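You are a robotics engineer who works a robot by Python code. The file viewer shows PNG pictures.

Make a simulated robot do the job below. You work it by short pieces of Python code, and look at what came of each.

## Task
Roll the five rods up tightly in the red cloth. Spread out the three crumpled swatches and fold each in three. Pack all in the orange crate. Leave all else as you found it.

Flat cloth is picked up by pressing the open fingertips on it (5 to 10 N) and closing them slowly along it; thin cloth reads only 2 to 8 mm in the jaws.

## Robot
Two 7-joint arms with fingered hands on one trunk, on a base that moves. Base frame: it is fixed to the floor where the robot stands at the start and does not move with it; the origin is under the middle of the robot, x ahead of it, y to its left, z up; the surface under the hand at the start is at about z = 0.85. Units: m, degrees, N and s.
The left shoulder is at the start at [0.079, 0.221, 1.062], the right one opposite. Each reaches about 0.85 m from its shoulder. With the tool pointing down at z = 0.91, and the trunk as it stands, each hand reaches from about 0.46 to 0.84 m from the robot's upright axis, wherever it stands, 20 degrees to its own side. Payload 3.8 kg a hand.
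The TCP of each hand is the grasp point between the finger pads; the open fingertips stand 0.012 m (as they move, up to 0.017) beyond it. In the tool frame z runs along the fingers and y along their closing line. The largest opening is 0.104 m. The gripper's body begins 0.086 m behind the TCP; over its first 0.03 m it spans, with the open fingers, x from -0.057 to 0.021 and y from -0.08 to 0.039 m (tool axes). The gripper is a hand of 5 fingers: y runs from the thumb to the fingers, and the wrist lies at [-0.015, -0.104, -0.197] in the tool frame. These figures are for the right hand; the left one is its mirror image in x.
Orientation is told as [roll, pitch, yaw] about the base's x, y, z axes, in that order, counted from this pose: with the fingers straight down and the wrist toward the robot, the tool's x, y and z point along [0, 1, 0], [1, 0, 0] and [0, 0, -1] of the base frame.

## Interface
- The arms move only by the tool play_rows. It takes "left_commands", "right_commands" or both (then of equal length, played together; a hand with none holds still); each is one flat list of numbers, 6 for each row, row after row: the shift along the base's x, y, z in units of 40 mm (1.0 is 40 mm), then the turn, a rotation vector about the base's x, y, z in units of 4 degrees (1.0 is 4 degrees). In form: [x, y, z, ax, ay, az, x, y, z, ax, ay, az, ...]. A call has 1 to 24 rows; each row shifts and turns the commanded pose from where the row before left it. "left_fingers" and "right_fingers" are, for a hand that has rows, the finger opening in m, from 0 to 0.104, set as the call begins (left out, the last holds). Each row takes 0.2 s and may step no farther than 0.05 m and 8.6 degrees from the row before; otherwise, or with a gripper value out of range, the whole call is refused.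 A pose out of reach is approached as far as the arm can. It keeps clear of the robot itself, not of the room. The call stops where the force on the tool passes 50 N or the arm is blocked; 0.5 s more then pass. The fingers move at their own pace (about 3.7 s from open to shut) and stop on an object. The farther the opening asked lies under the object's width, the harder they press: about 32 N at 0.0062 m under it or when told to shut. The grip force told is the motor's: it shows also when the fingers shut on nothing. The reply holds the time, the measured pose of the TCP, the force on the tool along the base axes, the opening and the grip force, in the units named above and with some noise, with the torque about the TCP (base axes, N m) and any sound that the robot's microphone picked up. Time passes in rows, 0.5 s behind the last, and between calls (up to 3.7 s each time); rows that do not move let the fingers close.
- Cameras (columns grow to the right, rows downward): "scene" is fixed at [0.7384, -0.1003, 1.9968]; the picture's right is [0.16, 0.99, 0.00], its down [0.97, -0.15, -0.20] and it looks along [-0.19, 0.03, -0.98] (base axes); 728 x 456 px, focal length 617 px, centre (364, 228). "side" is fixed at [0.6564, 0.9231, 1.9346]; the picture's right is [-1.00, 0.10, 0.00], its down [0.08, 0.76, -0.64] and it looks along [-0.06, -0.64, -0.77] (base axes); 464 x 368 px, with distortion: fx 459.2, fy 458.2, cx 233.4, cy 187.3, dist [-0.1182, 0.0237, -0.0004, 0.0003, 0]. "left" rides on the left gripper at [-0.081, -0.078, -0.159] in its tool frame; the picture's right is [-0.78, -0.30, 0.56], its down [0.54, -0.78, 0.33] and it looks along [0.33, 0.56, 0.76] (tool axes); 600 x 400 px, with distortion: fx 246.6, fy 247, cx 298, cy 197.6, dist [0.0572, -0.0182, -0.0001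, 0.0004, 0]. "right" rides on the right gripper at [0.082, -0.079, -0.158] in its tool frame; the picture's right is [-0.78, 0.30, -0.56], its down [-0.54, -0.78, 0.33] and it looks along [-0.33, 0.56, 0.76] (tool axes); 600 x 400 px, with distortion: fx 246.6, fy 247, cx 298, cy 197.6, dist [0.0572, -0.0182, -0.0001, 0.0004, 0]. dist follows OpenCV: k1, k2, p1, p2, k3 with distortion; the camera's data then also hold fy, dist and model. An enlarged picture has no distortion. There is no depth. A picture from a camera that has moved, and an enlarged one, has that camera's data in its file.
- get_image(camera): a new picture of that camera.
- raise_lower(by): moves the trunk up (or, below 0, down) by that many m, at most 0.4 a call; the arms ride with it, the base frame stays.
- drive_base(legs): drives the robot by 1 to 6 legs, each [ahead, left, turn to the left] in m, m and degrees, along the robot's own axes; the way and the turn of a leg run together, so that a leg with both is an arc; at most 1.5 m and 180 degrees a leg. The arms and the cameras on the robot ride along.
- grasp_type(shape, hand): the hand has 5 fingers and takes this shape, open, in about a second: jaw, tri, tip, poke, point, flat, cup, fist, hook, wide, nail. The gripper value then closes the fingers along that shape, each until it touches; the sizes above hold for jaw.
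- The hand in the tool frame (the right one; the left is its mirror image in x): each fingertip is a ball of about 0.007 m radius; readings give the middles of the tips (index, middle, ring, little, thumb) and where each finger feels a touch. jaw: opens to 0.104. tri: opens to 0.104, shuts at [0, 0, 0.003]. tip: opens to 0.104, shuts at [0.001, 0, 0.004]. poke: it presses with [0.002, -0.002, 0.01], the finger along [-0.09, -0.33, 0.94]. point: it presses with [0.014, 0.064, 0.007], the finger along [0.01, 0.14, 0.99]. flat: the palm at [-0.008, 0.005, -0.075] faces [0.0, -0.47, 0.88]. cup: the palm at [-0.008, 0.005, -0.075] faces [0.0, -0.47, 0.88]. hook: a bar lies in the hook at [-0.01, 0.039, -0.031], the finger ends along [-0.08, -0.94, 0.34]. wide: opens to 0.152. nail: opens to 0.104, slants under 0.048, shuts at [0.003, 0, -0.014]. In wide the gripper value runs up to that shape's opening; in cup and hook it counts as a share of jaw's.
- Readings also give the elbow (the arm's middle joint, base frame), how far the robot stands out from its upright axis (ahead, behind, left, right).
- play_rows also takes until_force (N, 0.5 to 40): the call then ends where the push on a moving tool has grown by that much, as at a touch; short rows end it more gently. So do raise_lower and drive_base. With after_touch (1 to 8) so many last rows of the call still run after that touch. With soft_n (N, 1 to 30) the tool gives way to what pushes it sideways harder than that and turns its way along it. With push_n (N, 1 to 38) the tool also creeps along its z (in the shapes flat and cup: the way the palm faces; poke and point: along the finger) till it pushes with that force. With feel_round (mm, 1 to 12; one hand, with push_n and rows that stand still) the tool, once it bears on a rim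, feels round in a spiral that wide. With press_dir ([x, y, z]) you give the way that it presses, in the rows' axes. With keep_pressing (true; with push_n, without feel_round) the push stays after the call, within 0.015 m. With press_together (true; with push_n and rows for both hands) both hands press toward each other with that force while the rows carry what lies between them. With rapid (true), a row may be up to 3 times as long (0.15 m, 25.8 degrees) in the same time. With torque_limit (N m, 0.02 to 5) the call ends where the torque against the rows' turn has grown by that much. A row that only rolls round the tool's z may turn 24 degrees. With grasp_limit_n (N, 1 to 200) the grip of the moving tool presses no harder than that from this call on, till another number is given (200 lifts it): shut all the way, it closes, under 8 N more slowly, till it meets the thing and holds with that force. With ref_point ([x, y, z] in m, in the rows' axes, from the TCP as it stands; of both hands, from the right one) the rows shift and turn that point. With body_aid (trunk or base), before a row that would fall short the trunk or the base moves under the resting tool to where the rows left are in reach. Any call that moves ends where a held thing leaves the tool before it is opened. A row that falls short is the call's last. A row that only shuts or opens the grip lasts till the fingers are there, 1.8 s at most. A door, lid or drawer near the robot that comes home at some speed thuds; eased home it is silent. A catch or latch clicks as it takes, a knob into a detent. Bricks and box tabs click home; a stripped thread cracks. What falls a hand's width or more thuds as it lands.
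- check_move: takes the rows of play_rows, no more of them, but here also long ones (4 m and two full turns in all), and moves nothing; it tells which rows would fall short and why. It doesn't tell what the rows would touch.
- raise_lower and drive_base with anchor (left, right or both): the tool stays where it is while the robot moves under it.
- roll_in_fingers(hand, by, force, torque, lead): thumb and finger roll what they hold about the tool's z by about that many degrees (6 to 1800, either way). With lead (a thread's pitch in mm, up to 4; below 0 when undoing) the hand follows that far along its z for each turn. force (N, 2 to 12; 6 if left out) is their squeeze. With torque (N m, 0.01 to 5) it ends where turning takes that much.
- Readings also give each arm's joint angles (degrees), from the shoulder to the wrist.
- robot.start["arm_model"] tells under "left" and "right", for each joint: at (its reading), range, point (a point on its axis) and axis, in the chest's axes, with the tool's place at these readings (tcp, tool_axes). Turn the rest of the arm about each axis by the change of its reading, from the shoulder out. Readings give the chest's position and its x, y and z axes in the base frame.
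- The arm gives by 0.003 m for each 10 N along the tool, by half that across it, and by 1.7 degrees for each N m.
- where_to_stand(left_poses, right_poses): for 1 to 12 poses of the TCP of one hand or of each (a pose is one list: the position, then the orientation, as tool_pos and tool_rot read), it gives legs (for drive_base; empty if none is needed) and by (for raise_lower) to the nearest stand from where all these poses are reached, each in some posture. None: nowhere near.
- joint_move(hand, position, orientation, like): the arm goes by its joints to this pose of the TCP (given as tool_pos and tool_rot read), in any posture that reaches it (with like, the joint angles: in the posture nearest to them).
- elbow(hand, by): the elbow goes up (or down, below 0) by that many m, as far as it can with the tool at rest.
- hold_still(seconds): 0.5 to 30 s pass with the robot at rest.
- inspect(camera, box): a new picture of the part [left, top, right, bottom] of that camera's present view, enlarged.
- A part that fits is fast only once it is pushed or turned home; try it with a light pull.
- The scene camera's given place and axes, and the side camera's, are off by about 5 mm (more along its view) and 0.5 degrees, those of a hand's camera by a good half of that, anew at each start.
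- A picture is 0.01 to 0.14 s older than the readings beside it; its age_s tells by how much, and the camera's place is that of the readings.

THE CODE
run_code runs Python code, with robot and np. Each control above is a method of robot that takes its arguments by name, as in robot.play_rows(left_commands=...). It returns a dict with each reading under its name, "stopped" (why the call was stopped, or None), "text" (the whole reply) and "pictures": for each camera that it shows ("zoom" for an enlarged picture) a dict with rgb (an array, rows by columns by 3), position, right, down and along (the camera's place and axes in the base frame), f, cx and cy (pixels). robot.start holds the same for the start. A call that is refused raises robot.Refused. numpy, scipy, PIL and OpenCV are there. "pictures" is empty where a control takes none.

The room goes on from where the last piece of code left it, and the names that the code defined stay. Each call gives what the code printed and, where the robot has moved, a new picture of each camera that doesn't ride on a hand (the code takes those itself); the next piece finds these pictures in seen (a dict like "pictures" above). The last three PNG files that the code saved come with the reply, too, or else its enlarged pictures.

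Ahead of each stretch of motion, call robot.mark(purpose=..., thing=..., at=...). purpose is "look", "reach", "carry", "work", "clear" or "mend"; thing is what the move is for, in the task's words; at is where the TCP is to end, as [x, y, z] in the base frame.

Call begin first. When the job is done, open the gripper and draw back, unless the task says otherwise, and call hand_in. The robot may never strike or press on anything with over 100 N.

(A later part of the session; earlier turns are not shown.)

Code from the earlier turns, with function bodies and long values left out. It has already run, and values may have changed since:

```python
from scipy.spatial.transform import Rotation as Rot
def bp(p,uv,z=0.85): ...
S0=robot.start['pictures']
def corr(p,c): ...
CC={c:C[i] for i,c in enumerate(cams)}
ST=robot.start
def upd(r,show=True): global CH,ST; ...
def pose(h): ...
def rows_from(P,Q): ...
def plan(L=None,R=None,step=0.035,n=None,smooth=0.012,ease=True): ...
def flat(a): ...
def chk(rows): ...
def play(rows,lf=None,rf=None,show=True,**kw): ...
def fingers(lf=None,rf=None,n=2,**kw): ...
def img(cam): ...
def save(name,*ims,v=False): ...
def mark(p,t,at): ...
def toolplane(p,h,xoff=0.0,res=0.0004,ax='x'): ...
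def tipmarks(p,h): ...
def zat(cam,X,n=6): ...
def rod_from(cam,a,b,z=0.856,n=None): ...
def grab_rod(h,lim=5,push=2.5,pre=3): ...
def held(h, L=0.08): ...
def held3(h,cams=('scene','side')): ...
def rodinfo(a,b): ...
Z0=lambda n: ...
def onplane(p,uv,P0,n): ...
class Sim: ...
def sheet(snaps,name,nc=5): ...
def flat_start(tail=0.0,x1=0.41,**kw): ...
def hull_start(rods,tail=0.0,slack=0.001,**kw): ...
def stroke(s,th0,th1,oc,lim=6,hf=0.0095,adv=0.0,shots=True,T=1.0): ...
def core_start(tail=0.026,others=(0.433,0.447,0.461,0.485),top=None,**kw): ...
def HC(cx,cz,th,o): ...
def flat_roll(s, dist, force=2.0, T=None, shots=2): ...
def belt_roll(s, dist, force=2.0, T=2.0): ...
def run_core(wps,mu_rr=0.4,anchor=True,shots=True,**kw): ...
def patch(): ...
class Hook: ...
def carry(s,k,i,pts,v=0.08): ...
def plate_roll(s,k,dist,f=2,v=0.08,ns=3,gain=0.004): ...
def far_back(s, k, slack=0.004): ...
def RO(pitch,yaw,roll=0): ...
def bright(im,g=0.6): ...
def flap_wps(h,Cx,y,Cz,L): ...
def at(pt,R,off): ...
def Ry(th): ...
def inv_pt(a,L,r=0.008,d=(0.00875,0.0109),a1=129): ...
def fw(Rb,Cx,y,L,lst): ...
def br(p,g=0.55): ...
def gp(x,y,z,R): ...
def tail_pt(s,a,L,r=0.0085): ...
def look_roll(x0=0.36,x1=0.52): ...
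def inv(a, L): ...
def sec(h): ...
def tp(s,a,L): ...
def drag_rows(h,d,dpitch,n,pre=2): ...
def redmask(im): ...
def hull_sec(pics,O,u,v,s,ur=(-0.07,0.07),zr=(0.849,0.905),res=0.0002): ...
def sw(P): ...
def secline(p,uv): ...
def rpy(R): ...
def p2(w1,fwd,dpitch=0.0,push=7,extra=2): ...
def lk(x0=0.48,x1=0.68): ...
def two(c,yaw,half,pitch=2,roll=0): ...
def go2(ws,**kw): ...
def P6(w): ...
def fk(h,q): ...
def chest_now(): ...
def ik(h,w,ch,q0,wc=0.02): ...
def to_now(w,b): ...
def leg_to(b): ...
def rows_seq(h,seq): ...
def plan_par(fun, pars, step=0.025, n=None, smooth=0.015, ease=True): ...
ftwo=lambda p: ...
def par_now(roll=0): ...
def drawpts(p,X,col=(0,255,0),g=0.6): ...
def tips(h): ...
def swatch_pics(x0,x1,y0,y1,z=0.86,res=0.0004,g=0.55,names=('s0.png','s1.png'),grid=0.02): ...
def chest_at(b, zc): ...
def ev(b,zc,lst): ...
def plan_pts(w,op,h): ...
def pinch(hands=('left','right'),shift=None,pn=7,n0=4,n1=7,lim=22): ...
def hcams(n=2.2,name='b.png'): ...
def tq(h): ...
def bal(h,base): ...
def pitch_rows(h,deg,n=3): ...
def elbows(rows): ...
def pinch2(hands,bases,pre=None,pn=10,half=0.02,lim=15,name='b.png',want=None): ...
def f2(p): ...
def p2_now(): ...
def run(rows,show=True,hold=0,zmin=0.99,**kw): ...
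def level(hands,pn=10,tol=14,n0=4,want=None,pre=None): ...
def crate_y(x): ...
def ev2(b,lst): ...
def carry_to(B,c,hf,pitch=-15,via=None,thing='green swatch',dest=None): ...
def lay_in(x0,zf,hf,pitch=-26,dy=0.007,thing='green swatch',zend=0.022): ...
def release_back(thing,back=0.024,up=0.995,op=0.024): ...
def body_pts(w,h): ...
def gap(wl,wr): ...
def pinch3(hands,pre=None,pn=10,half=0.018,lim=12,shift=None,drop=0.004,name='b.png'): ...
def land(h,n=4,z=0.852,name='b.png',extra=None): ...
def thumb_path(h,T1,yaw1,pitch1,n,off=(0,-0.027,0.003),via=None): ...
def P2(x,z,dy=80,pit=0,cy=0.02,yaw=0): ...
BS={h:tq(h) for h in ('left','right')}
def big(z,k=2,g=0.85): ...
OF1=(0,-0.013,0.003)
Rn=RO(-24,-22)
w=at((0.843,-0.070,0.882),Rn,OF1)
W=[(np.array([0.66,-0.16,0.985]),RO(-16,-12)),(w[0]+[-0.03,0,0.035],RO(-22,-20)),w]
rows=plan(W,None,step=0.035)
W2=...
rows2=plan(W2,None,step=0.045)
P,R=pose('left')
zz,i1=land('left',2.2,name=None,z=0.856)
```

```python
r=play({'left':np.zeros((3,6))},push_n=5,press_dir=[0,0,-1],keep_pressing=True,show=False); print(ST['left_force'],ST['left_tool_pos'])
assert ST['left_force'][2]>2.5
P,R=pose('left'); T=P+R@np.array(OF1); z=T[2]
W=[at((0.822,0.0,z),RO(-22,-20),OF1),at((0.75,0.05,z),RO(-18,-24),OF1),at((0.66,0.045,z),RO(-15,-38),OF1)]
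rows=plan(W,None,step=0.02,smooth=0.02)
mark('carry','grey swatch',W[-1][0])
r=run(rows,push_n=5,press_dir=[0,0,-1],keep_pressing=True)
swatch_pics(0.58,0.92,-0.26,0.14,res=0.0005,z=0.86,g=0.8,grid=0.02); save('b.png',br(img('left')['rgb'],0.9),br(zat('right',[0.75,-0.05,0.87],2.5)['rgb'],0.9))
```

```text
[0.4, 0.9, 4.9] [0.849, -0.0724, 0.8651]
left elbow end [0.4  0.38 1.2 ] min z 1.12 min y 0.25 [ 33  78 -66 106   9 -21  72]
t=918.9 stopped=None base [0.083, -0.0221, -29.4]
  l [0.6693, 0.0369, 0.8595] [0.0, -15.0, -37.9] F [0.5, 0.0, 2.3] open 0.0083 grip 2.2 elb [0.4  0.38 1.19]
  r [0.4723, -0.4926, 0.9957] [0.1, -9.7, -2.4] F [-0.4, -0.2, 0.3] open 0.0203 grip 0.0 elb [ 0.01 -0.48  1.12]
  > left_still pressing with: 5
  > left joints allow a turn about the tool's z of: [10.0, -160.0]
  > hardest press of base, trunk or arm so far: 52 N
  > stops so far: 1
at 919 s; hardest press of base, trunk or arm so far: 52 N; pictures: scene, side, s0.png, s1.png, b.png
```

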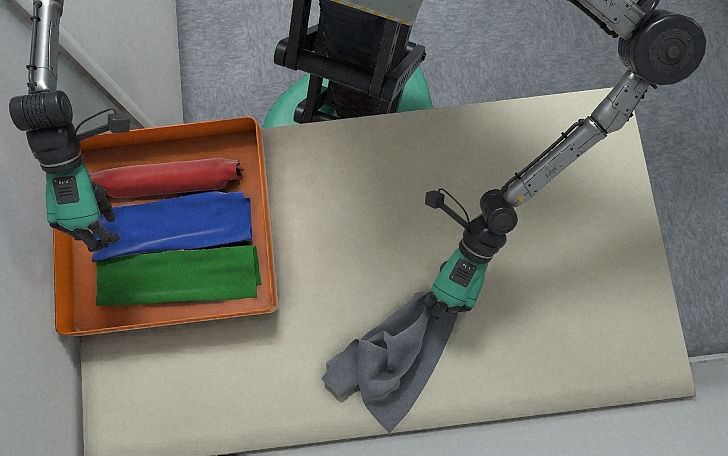

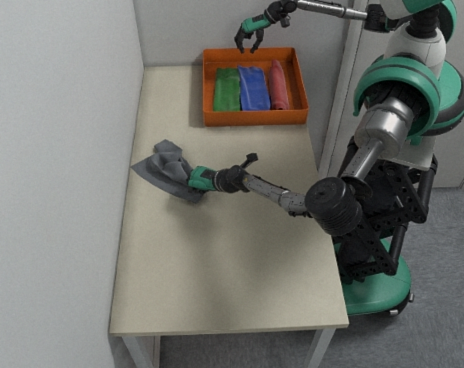

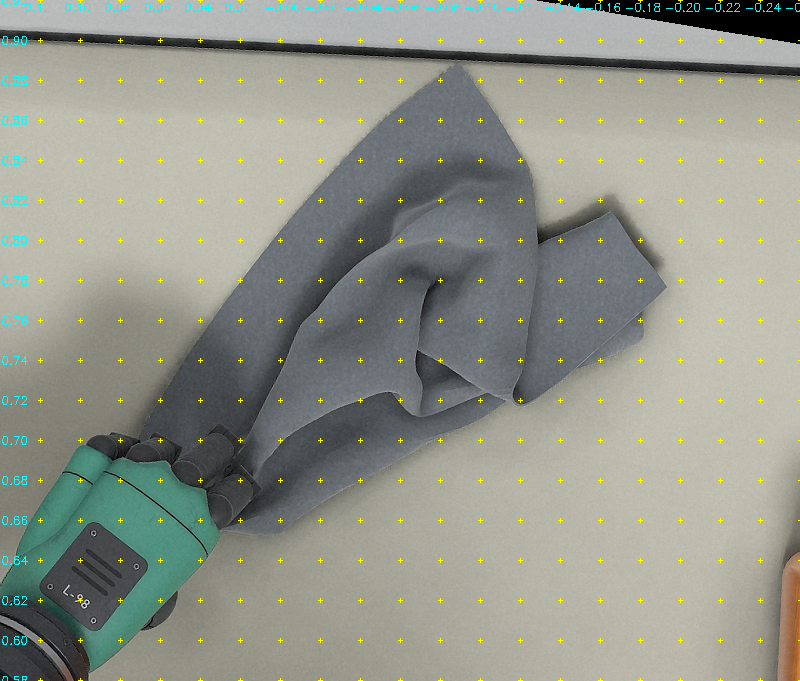

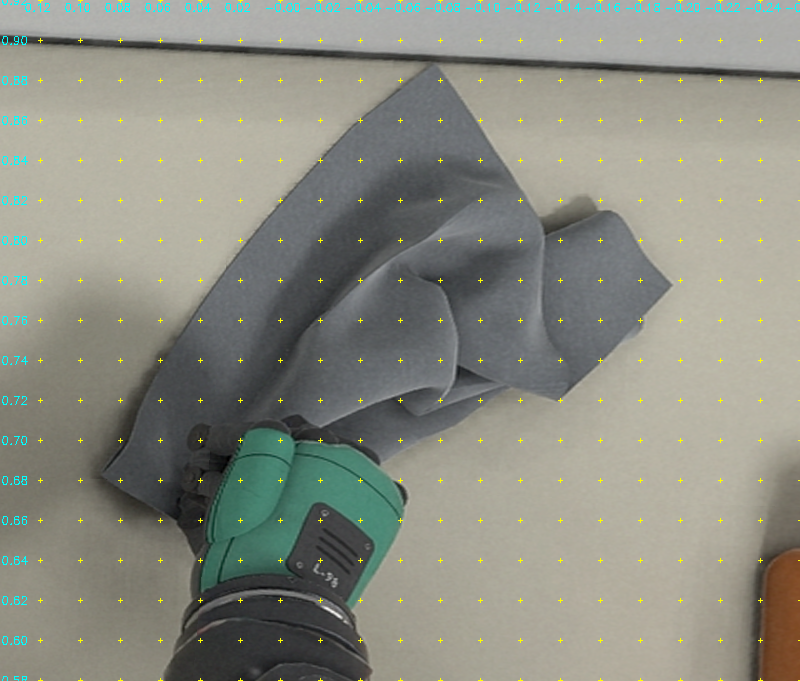

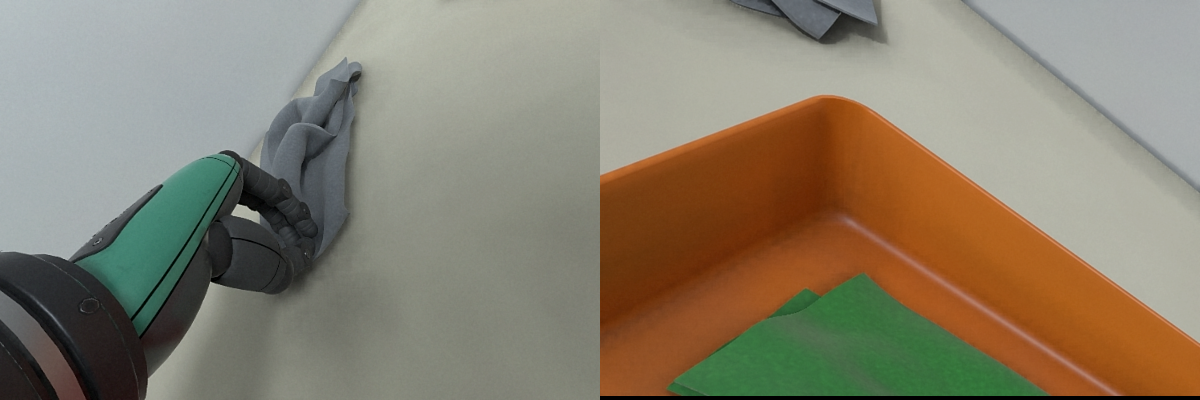

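```python
def trailer(path,a0,L):
    a=np.radians(a0); out=[]
    pts=np.array(path,float); 
    for p0,p1 in zip(pts[:-1],pts[1:]):
        n=max(2,int(np.linalg.norm(p1-p0)/0.002)); d=(p1-p0)/n
        for i in range(n):
            u=np.array([np.cos(a),np.sin(a)]); a+=-(u[0]*d[1]-u[1]*d[0])/L
        out.append(round(np.degrees(a)))
    return out
for L in (0.15,0.18,0.22): print(L,trailer([(0.838,-0.068),(0.822,0),(0.75,0.05),(0.66,0.045)],-104,L))
b=np.array(ST['robot x, y, heading'][:2])
def arc(p,deg,b1=(0.089,-0.004)):
    return [ (b+(np.array(b1)-b)*s)+Rot.from_euler('z',deg*s,degrees=True).as_matrix()[:2,:2]@(np.array(p)-b) for s in np.linspace(0,1,6)[1:]]
for Q,E in [((0.52,-0.02),(0.55,0.30)),((0.50,-0.05),(0.56,0.27)),((0.55,-0.03),(0.58,0.28)),((0.50,-0.08),(0.58,0.25))]:
    pth=[(0.66,0.045),Q]+arc(Q,29.4)+[E]; an=trailer(pth,-52,0.2); a=np.radians(an[-1]+20)
    print(Q,np.round(pth[-2],2),E,an,'K4',np.round(np.array(E)+0.255*np.array([np.cos(a),np.sin(a)]),3))
```

```text
0.15 [-94, -70, -41]
0.18 [-95, -74, -49]
0.22 [-97, -79, -57]
(0.52, -0.02) [0.47 0.21] (0.55, 0.3) [-15, -28, -39, -46, -52, -55, -85] K4 [0.658 0.069]
(0.5, -0.05) [0.47 0.18] (0.56, 0.27) [-8, -21, -32, -41, -48, -53, -87] K4 [0.66  0.035]
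(0.55, -0.03) [0.5  0.22] (0.58, 0.28) [-17, -31, -41, -49, -55, -58, -85] K4 [0.688 0.049]
(0.5, -0.08) [0.48 0.15] (0.58, 0.25) [-2, -15, -28, -38, -46, -52, -88] K4 [0.676 0.014]
at 919 s; hardest press of base, trunk or arm so far: 52 N; pictures: none, as the robot has not moved
```

```python
P,R=pose('left'); OF1=tuple(ST['left_fingertips'][4]); print(OF1,ST['left_force'])
T=P+R@np.array(OF1); z=T[2]; print(T)
W=[at((0.58,0.012,z),RO(-14,-52),OF1),at((0.51,-0.04,z),RO(-13,-66),OF1)]
rows=plan(W,None,step=0.022,smooth=0.02)
mark('carry','grey swatch',[0.56,0.27,0.86])
r=run(rows,push_n=5,press_dir=[0,0,-1],keep_pressing=True)
swatch_pics(0.44,0.88,-0.26,0.14,res=0.0006,z=0.86,g=0.8,grid=0.02,names=('s0.png',None))
print(ST['left_force'])
```

```text
(-0.0008, -0.0033, 0.0002) [0.5, 0.0, 2.3]
[0.6663 0.0382 0.8585]
left elbow end [0.4  0.38 1.19] min z 1.19 min y 0.38 [ 32  77 -72 122  14 -18  49]
t=921.5 stopped=None base [0.083, -0.0221, -29.3]
  l [0.5129, -0.0418, 0.8614] [0.5, -13.0, -66.2] F [1.2, 1.1, 5.3] open 0.0057 grip 1.0 elb [0.4  0.38 1.19]
  r [0.4722, -0.4924, 0.9957] [0.1, -9.7, -2.4] F [-0.5, -0.2, 0.4] open 0.0203 grip 0.0 elb [ 0.01 -0.48  1.12]
  > left_still pressing with: 5
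  > left joints allow a turn about the tool's z of: [0.0, -120.0]
  > hardest press of base, trunk or arm so far: 52 N
  > stops so far: 1
[1.2, 1.1, 5.3]
at 922 s; hardest press of base, trunk or arm so far: 52 N; pictures: scene, side, s0.png
```

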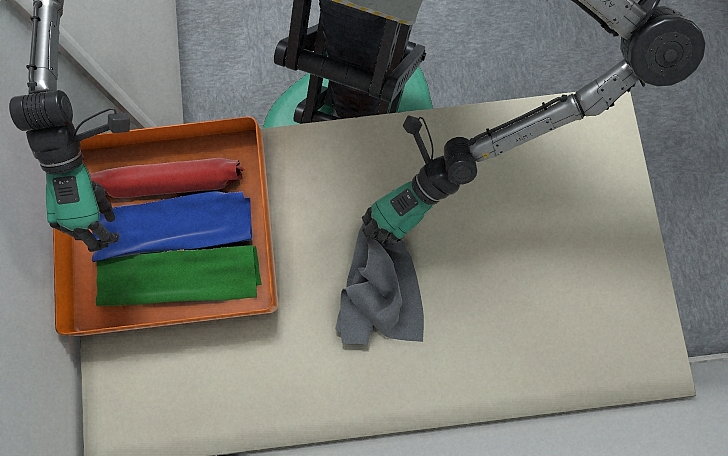

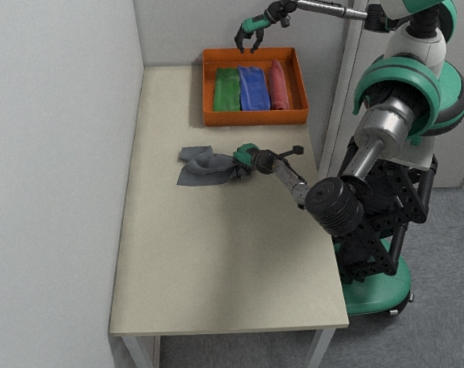

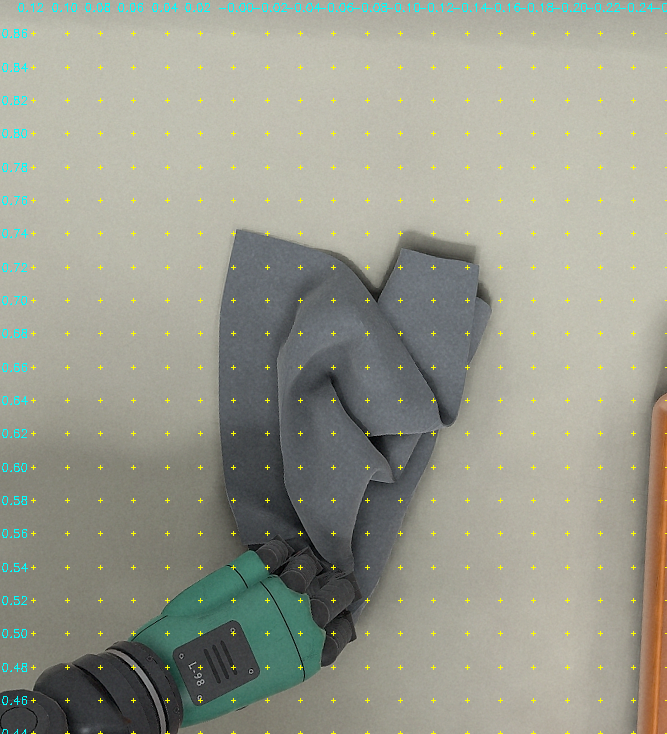

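```python
r=upd(robot.drive_base(legs=[leg_to((0.09,-0.005,0))]))
swatch_pics(0.40,0.84,-0.16,0.34,res=0.0006,z=0.86,g=0.8,grid=0.02)
save('b.png',br(zat('left',pose('left')[0],1.8)['rgb'],0.9),br(img('right')['rgb'],0.9))
```

```text
t=923.4 stopped=None base [0.0959, -0.0052, -0.8]
  l [0.4765, 0.18, 0.8611] [0.4, -13.1, -37.7] F [0.8, 0.5, 4.3] open 0.0057 grip 1.3 elb [0.17 0.49 1.19]
  r [0.6561, -0.2347, 0.9955] [0.1, -9.7, 26.2] F [-0.3, -0.2, 0.0] open 0.0203 grip 0.0 elb [ 0.25 -0.44  1.12]
  > hardest press of base, trunk or arm so far: 52 N
  > stops so far: 1
at 923 s; hardest press of base, trunk or arm so far: 52 N; pictures: scene, side, s0.png, s1.png, b.png
```

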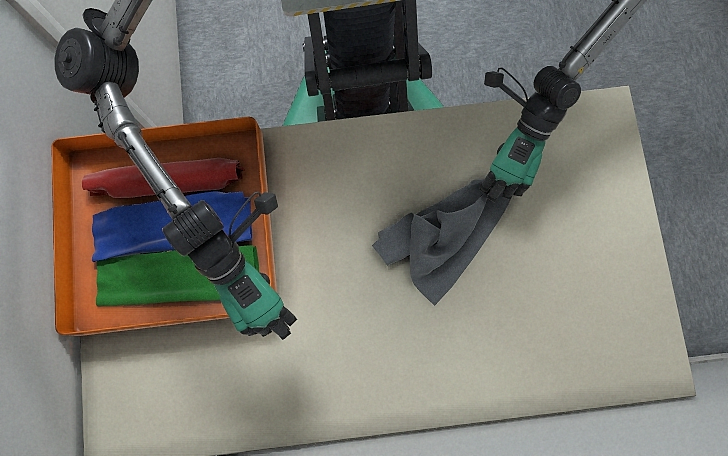

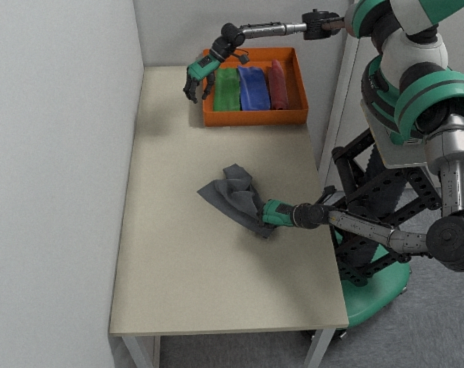

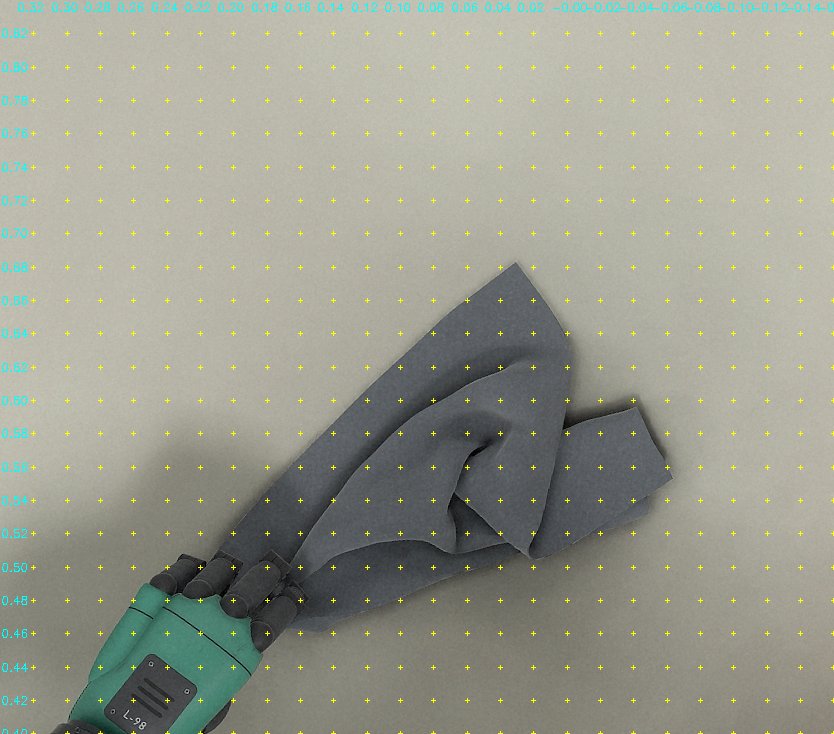

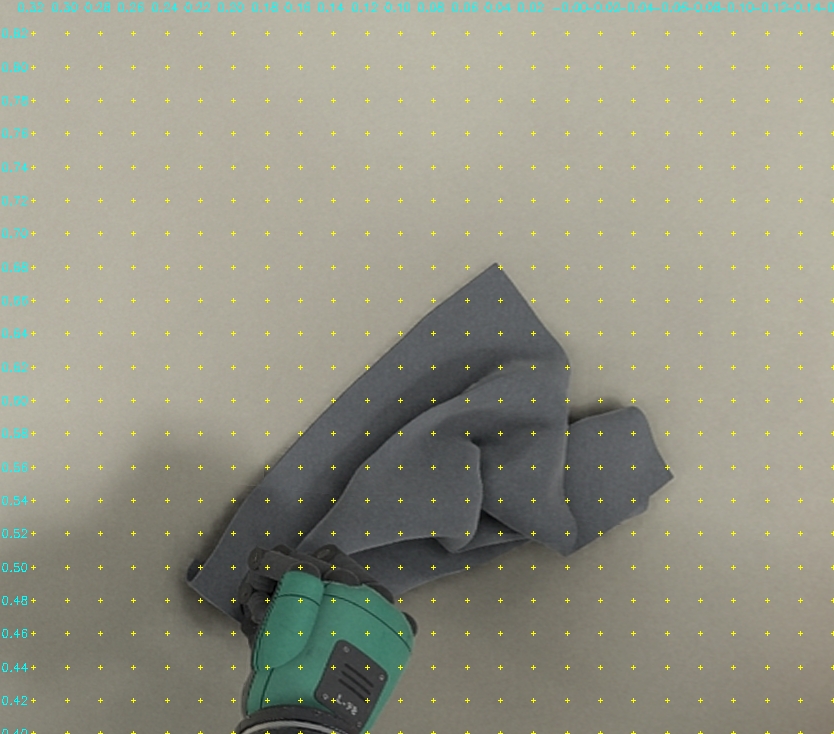

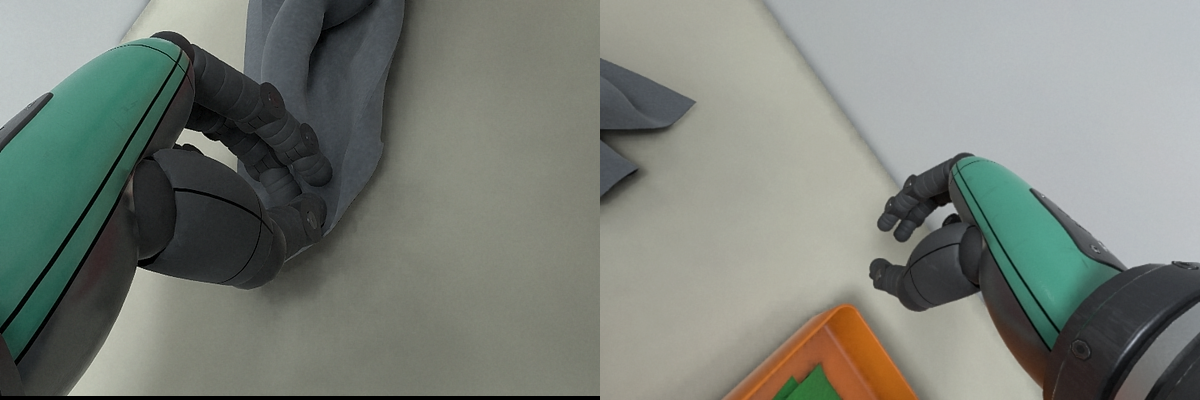

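```python
PL,RL=pose('left'); PR,RR=pose('right')
wl=(np.array([0.499,0.182,0.874]),RO(0,0)); wr=(np.array([0.641,0.038,0.876]),RO(0,82))
rows=plan(L=[(PL+[0,0,0.02],RO(-12,-36)),(wl[0]+[-0.008,0,0.012],RO(-4,-10)),wl],R=[(np.array([0.65,-0.08,0.975]),RO(-5,58)),(wr[0]+[0,-0.012,0.035],RO(0,79)),wr],step=0.028)
print(chk(rows))
mark('reach','grey swatch',wr[0]-[0,0,0.015])
n=len(rows['left']); print(n)
elbows(rows)
play({h:v[:3] for h,v in rows.items()},rf=0.04,show=False)
r=run({h:v[3:] for h,v in rows.items()},lf=0.04,hold=3)
BS={h:tq(h) for h in ('left','right')}
_,i1=land('left',2.5,name=None); _,i2=land('right',2.5,name=None); save('b.png',i1,i2)
swatch_pics(0.42,0.74,-0.10,0.28,res=0.0005,z=0.853,g=0.8,grid=0.02)
```

```text
every row is in reach
14
left elbow end [0.21 0.46 1.14] min z 1.14 min y 0.46 [ 34  64 -65 125  19 -64  71]
right elbow end [ 0.36 -0.23  1.11] min z 1.10 min y -0.42 [ 56   5 -53  51  72 -65 -55]
left elbow end [0.21 0.46 1.14] min z 1.14 min y 0.46 [ 34  64 -65 125  19 -64  71]
right elbow end [ 0.36 -0.23  1.11] min z 1.10 min y -0.37 [ 56   5 -53  50  72 -65 -56]
t=927.5 stopped=None base [0.096, -0.0052, -0.8]
  l [0.4997, 0.1826, 0.8736] [-0.1, 0.0, 0.1] F [-0.3, 0.2, -0.2] open 0.0398 grip 0.1 elb [0.21 0.46 1.14]
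  r [0.642, 0.0387, 0.8758] [0.1, 0.0, 81.9] F [0.1, 0.2, 0.0] open 0.0394 grip 0.0 elb [ 0.36 -0.23  1.11]
  > left_mean force: [-0.46, 0.28, -0.16]
  > right_mean force: [0.1, -0.09, -0.26]
  > left joints allow a turn about the tool's z of: [230.0, -110.0]
  > right joints allow a turn about the tool's z of: [130.0, -20.0]
  > hardest press of base, trunk or arm so far: 52 N
  > stops so far: 1
[[0.5265 0.1733 0.8697]
 [0.527  0.1916 0.8693]
 [0.4718 0.1821 0.8714]]
[[0.6364 0.0668 0.872 ]
 [0.6542 0.0643 0.8719]
 [0.6386 0.0112 0.873 ]]
at 927 s; hardest press of base, trunk or arm so far: 52 N; pictures: scene, side, b.png, s0.png, s1.png
```

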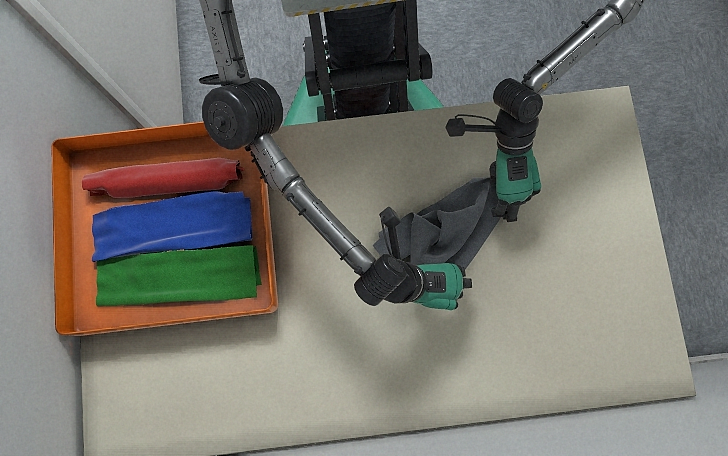

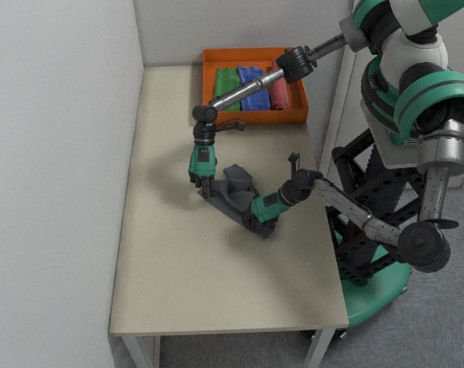

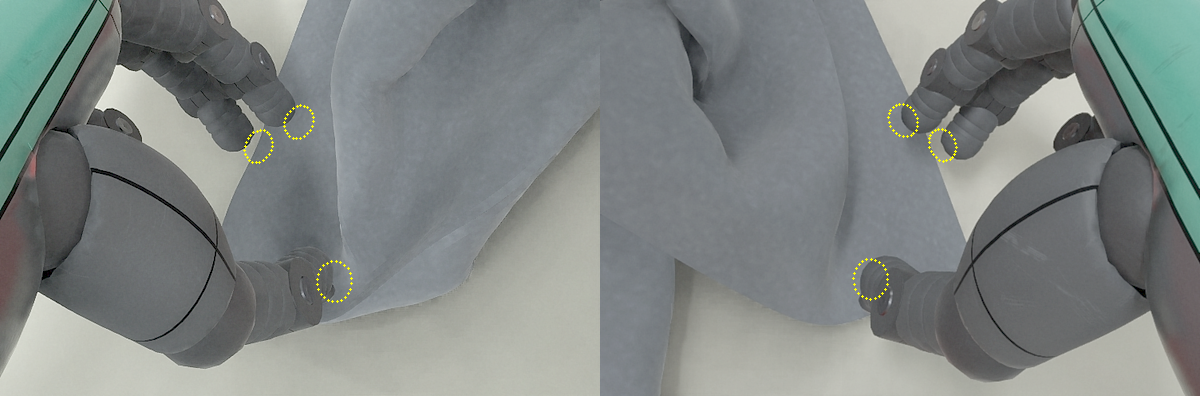

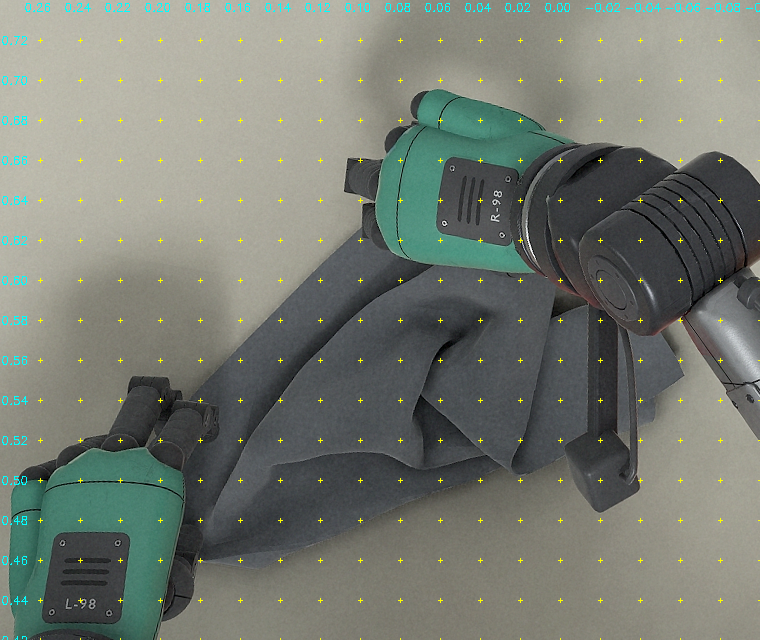

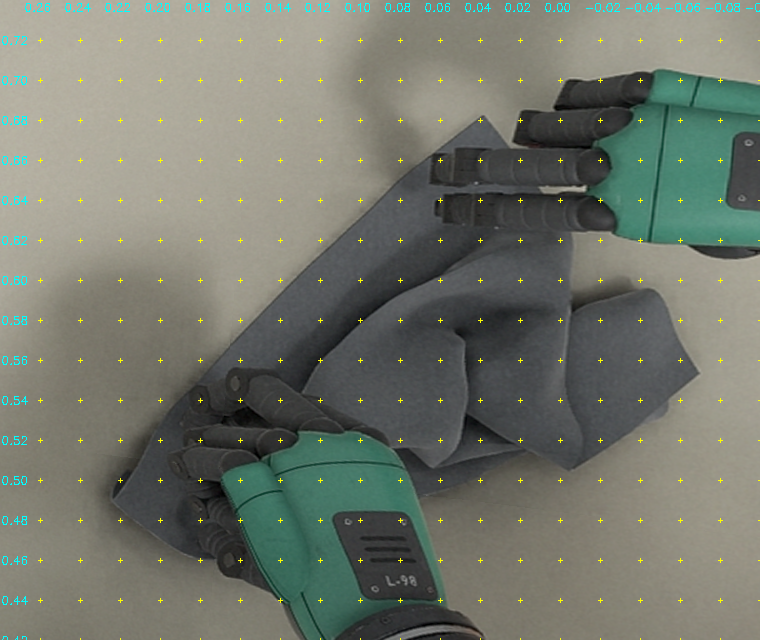

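```python
zl,_=land('left',2.5,name=None); zr,_=land('right',2.5,name=None)
np.set_printoptions(precision=4,suppress=True)
print('R far edge',bp(zr,[(268,0),(333,160),(362,232)],0.852)[:,:2]); print('R side',bp(zr,[(268,315),(225,324)],0.854)[:,:2]); print('R ridge foot',bp(zr,[(240,262),(248,160),(232,60)],0.857)[:,:2])
print('L far edge',bp(zl,[(307,0),(262,135),(224,225)],0.852)[:,:2]); print('L side',bp(zl,[(322,324),(465,297)],0.853)[:,:2]); print('L ridge foot',bp(zl,[(345,260),(336,140),(345,30)],0.86)[:,:2])
save('a.png',big(zat('right',[0.635,0.035,0.852],3.2),2,1.3)); save('c.png',big(zat('left',[0.50,0.175,0.852],3.2),2,1.3))
```

```text
[[0.5265 0.1733 0.8697]
 [0.527  0.1916 0.8693]
 [0.4718 0.1821 0.8714]]
[[0.6364 0.0668 0.872 ]
 [0.6542 0.0643 0.8719]
 [0.6386 0.0112 0.873 ]]
R far edge [[0.6103 0.1061]
 [0.6515 0.0573]
 [0.669  0.0363]]
R side [[ 0.6394  0.0005]
 [ 0.6266 -0.0052]]
R ridge foot [[0.6248 0.012 ]
 [0.6183 0.0428]
 [0.603  0.0734]]
L far edge [[0.5699 0.1516]
 [0.5303 0.1887]
 [0.5072 0.2151]]
L side [[0.462  0.1906]
 [0.452  0.1469]]
L ridge foot [[0.4738 0.1729]
 [0.509  0.1606]
 [0.5429 0.1418]]
at 927 s; hardest press of base, trunk or arm so far: 52 N; pictures: a.png, c.png
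```

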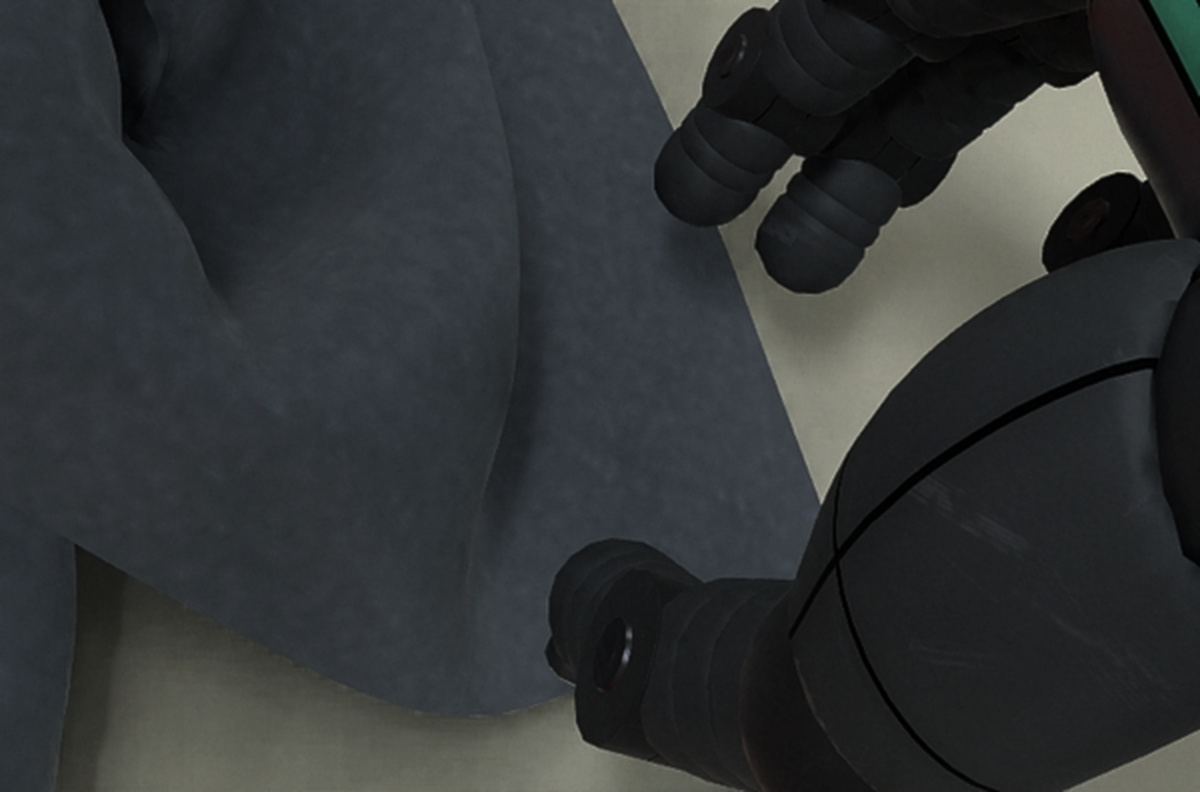

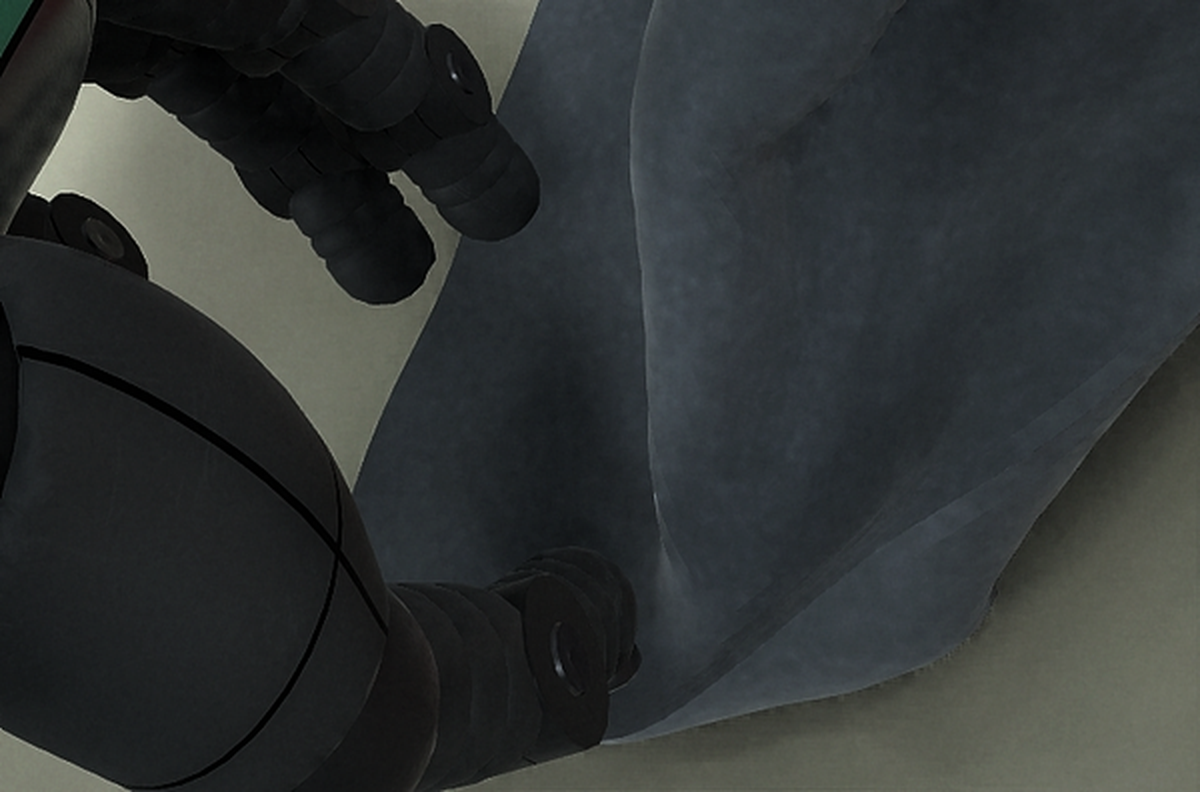

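```python
wl=(np.array([0.498,0.178,0.867]),RO(-0.5,-10)); wr=(np.array([0.632,0.035,0.876]),RO(0,97))
rows=plan(L=[wl],R=[wr],n=3,ease=False)
mark('work','grey swatch',wl[0]-[0,0,0.006])
r=run(rows,lf=0.036,rf=0.036,hold=2,show=False)
BS={h:tq(h) for h in ('left','right')}; print(BS)
_,i1=land('left',2.5,name=None); _,i2=land('right',2.5,name=None); save('c.png',i1,i2)
r=pinch3(['left'],half=0.016)
print(ST['left_fingertips'])
```

```text
left elbow end [0.21 0.47 1.15] min z 1.15 min y 0.47 [ 33  65 -65 124  21 -56  62]
right elbow end [ 0.37 -0.22  1.12] min z 1.12 min y -0.22 [ 59   1 -53  42  77 -72 -73]
{'left': (array([-0.04, -0.06,  0.  ]), array([-0.08,  0.22, -0.12])), 'right': (array([ 0.02,  0.02, -0.01]), array([ 0.21, -0.15, -0.18]))}
[[0.5205 0.1646 0.8625]
 [0.524  0.1817 0.8638]
 [0.472  0.183  0.8633]]
[[0.6204 0.0574 0.8722]
 [0.6376 0.0599 0.8716]
 [0.6353 0.0083 0.8728]]
left tool dF [  0.3  -0.4 -11.8] dT [0.435 0.043 0.019] load centre y -36.4 x 3.4 mm
  rot [[-0.1, -0.2, -10.3]] [0.8617]
left tool dF [ 0.7 -1.  -8.7] dT [0.247 0.016 0.029] load centre y -27.0 x 1.0 mm
  rot [[-0.1, 0.5, -10.3]] [0.8613]
left tool dF [ 0.2 -0.2 -9.3] dT [ 0.197  0.076 -0.001] load centre y -20.9 x 7.9 mm
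  rot [[0.0, 0.9, -10.4]] [0.8611]
left open 0.0034 grip 12.4 [0.4989, 0.1774, 0.8601]
[[-0.0086, 0.0043, 0.0027], [0.0087, 0.0036, 0.0022], [0.0251, -0.0051, -0.0646], [0.0377, -0.0056, -0.0709], [0.0001, -0.0075, 0.0008]]
at 936 s; hardest press of base, trunk or arm so far: 52 N; pictures: scene, side, c.png, b.png
```

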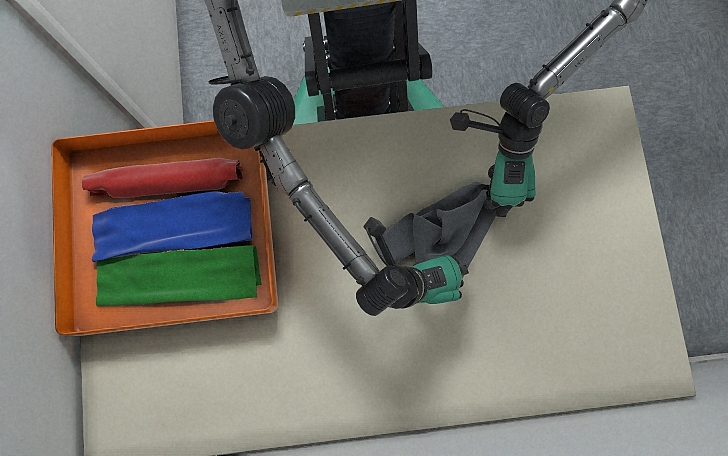

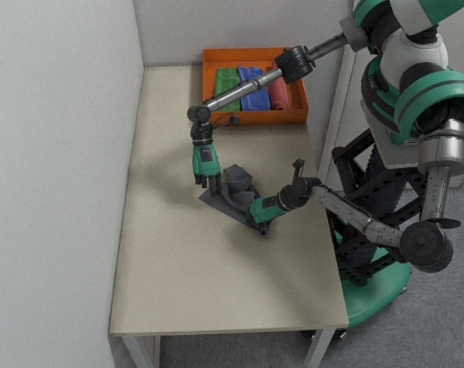

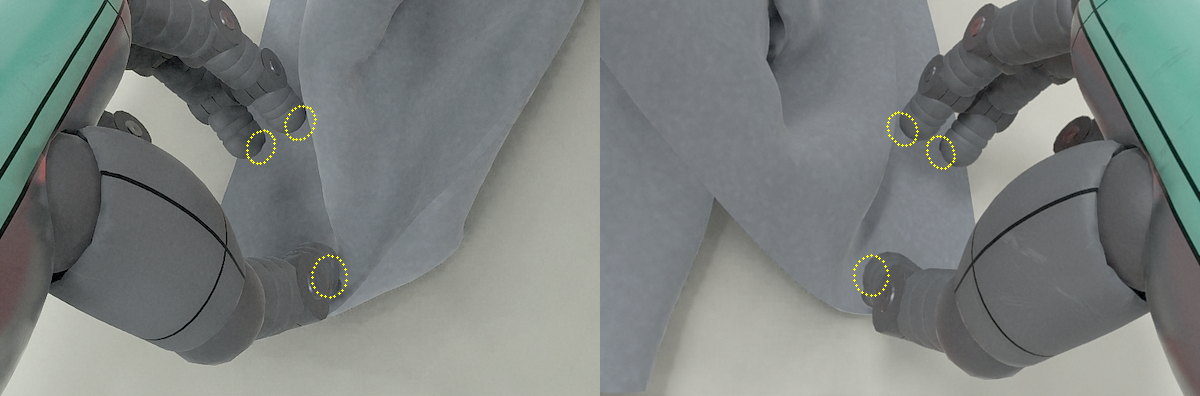

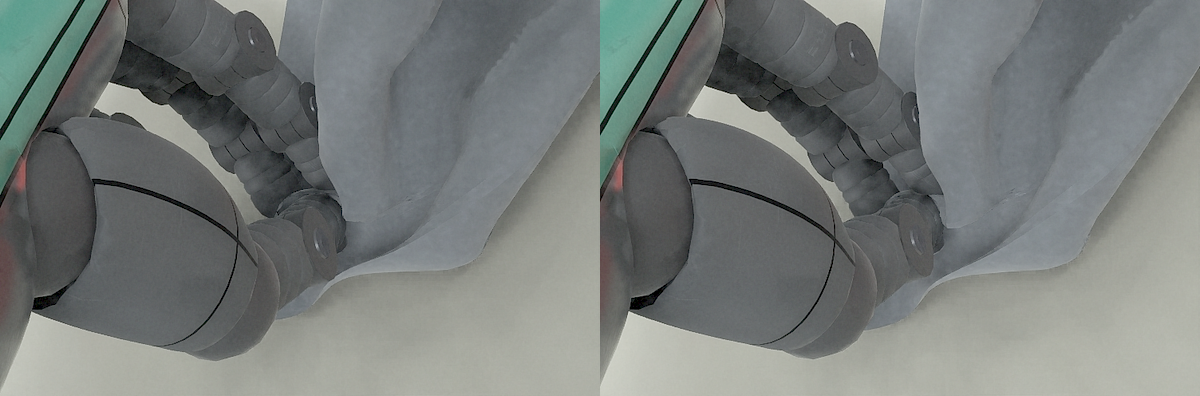

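```python
PL,RL=pose('left')
mark('work','grey swatch',PL+[0.01,-0.01,0.016])
r=play(plan(L=[(PL+[0.001,-0.001,0.012],RL),(PL+[0.008,-0.008,0.018],RL)],n=4,ease=False))
_,i2=land('right',2.5,name=None); save('b.png',br(zat('left',pose('left')[0],3)['rgb']),i2)
swatch_pics(0.42,0.74,-0.10,0.28,res=0.0005,z=0.853,g=0.6,grid=0.02,names=(None,'s1.png'))
```

```text
t=937.3 stopped=None base [0.096, -0.0052, -0.8]
  l [0.5059, 0.1703, 0.8753] [-0.1, 0.8, -10.3] F [0.0, 0.1, -0.5] open 0.0027 grip 12.1 elb [0.22 0.46 1.14]
  r [0.632, 0.0349, 0.8762] [0.1, 0.2, 97.0] F [0.3, -0.2, 0.0] open 0.0363 grip 0.1 elb [ 0.37 -0.21  1.12]
  > left joints allow a turn about the tool's z of: [220.0, -70.0]
  > hardest press of base, trunk or arm so far: 52 N
  > stops so far: 1
[[0.6201 0.0579 0.8725]
 [0.6373 0.0604 0.872 ]
 [0.635  0.0088 0.8733]]
at 937 s; hardest press of base, trunk or arm so far: 52 N; pictures: scene, side, b.png, s1.png
```

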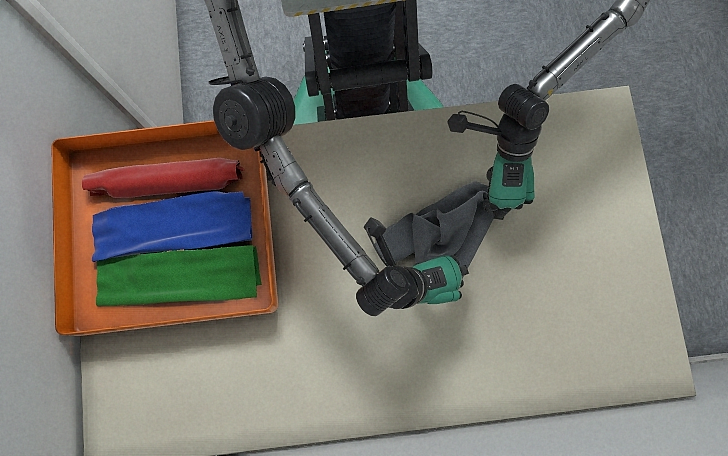

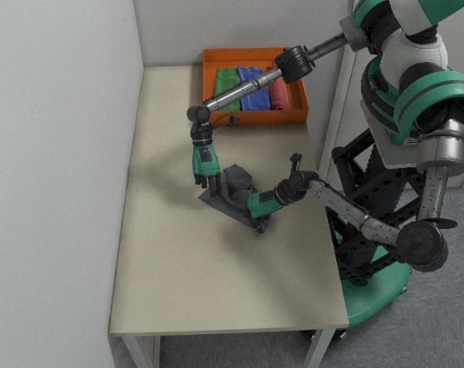

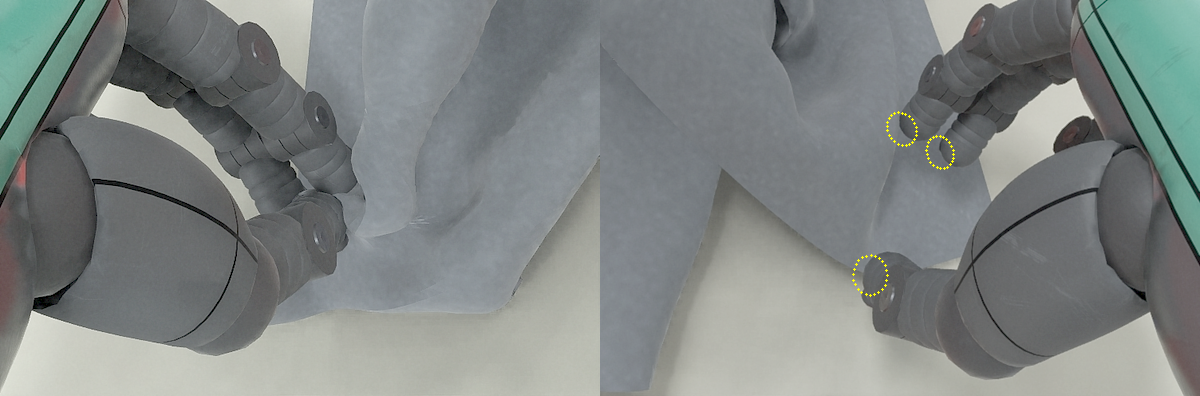

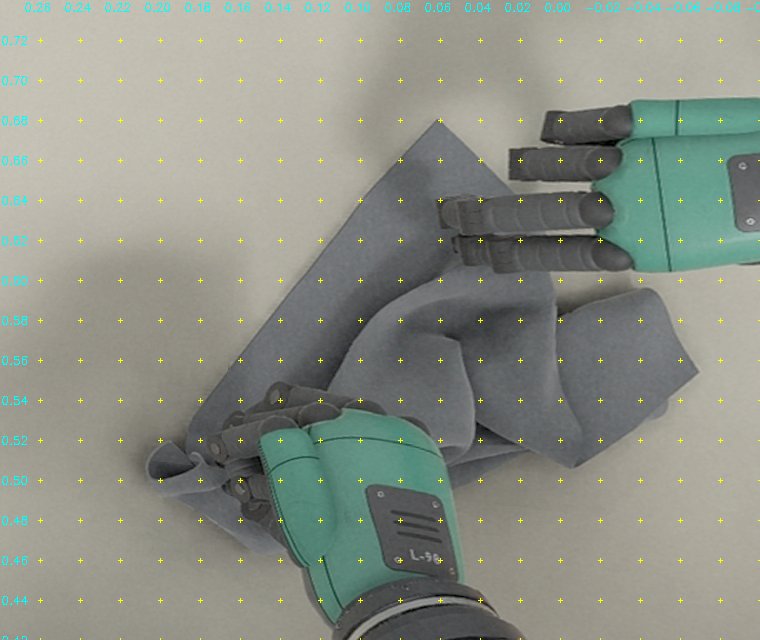

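```python
zr,_=land('right',2.5,name=None)
print('R far edge',bp(zr,[(324,0),(362,120),(388,198)],0.852)[:,:2]); print('R side',bp(zr,[(358,263),(322,265)],0.853)[:,:2],bp(zr,[(255,272),(200,243)],0.862)[:,:2]); print('R ridge foot',bp(zr,[(275,240),(291,160),(290,70)],0.857)[:,:2])
save('a.png',big(zat('right',[0.635,0.045,0.852],3.0),2,0.6))
```

```text
[[0.6201 0.0579 0.8725]
 [0.6373 0.0604 0.872 ]
 [0.635  0.0088 0.8733]]
R far edge [[0.6013 0.111 ]
 [0.6392 0.0778]
 [0.6629 0.0579]]
R side [[0.6614 0.0293]
 [0.6492 0.0211]] [[0.626  0.0034]
 [0.6071 0.0012]]
R ridge foot [[0.6288 0.0169]
 [0.6204 0.0427]
 [0.6036 0.0708]]
at 937 s; hardest press of base, trunk or arm so far: 52 N; pictures: a.png
```

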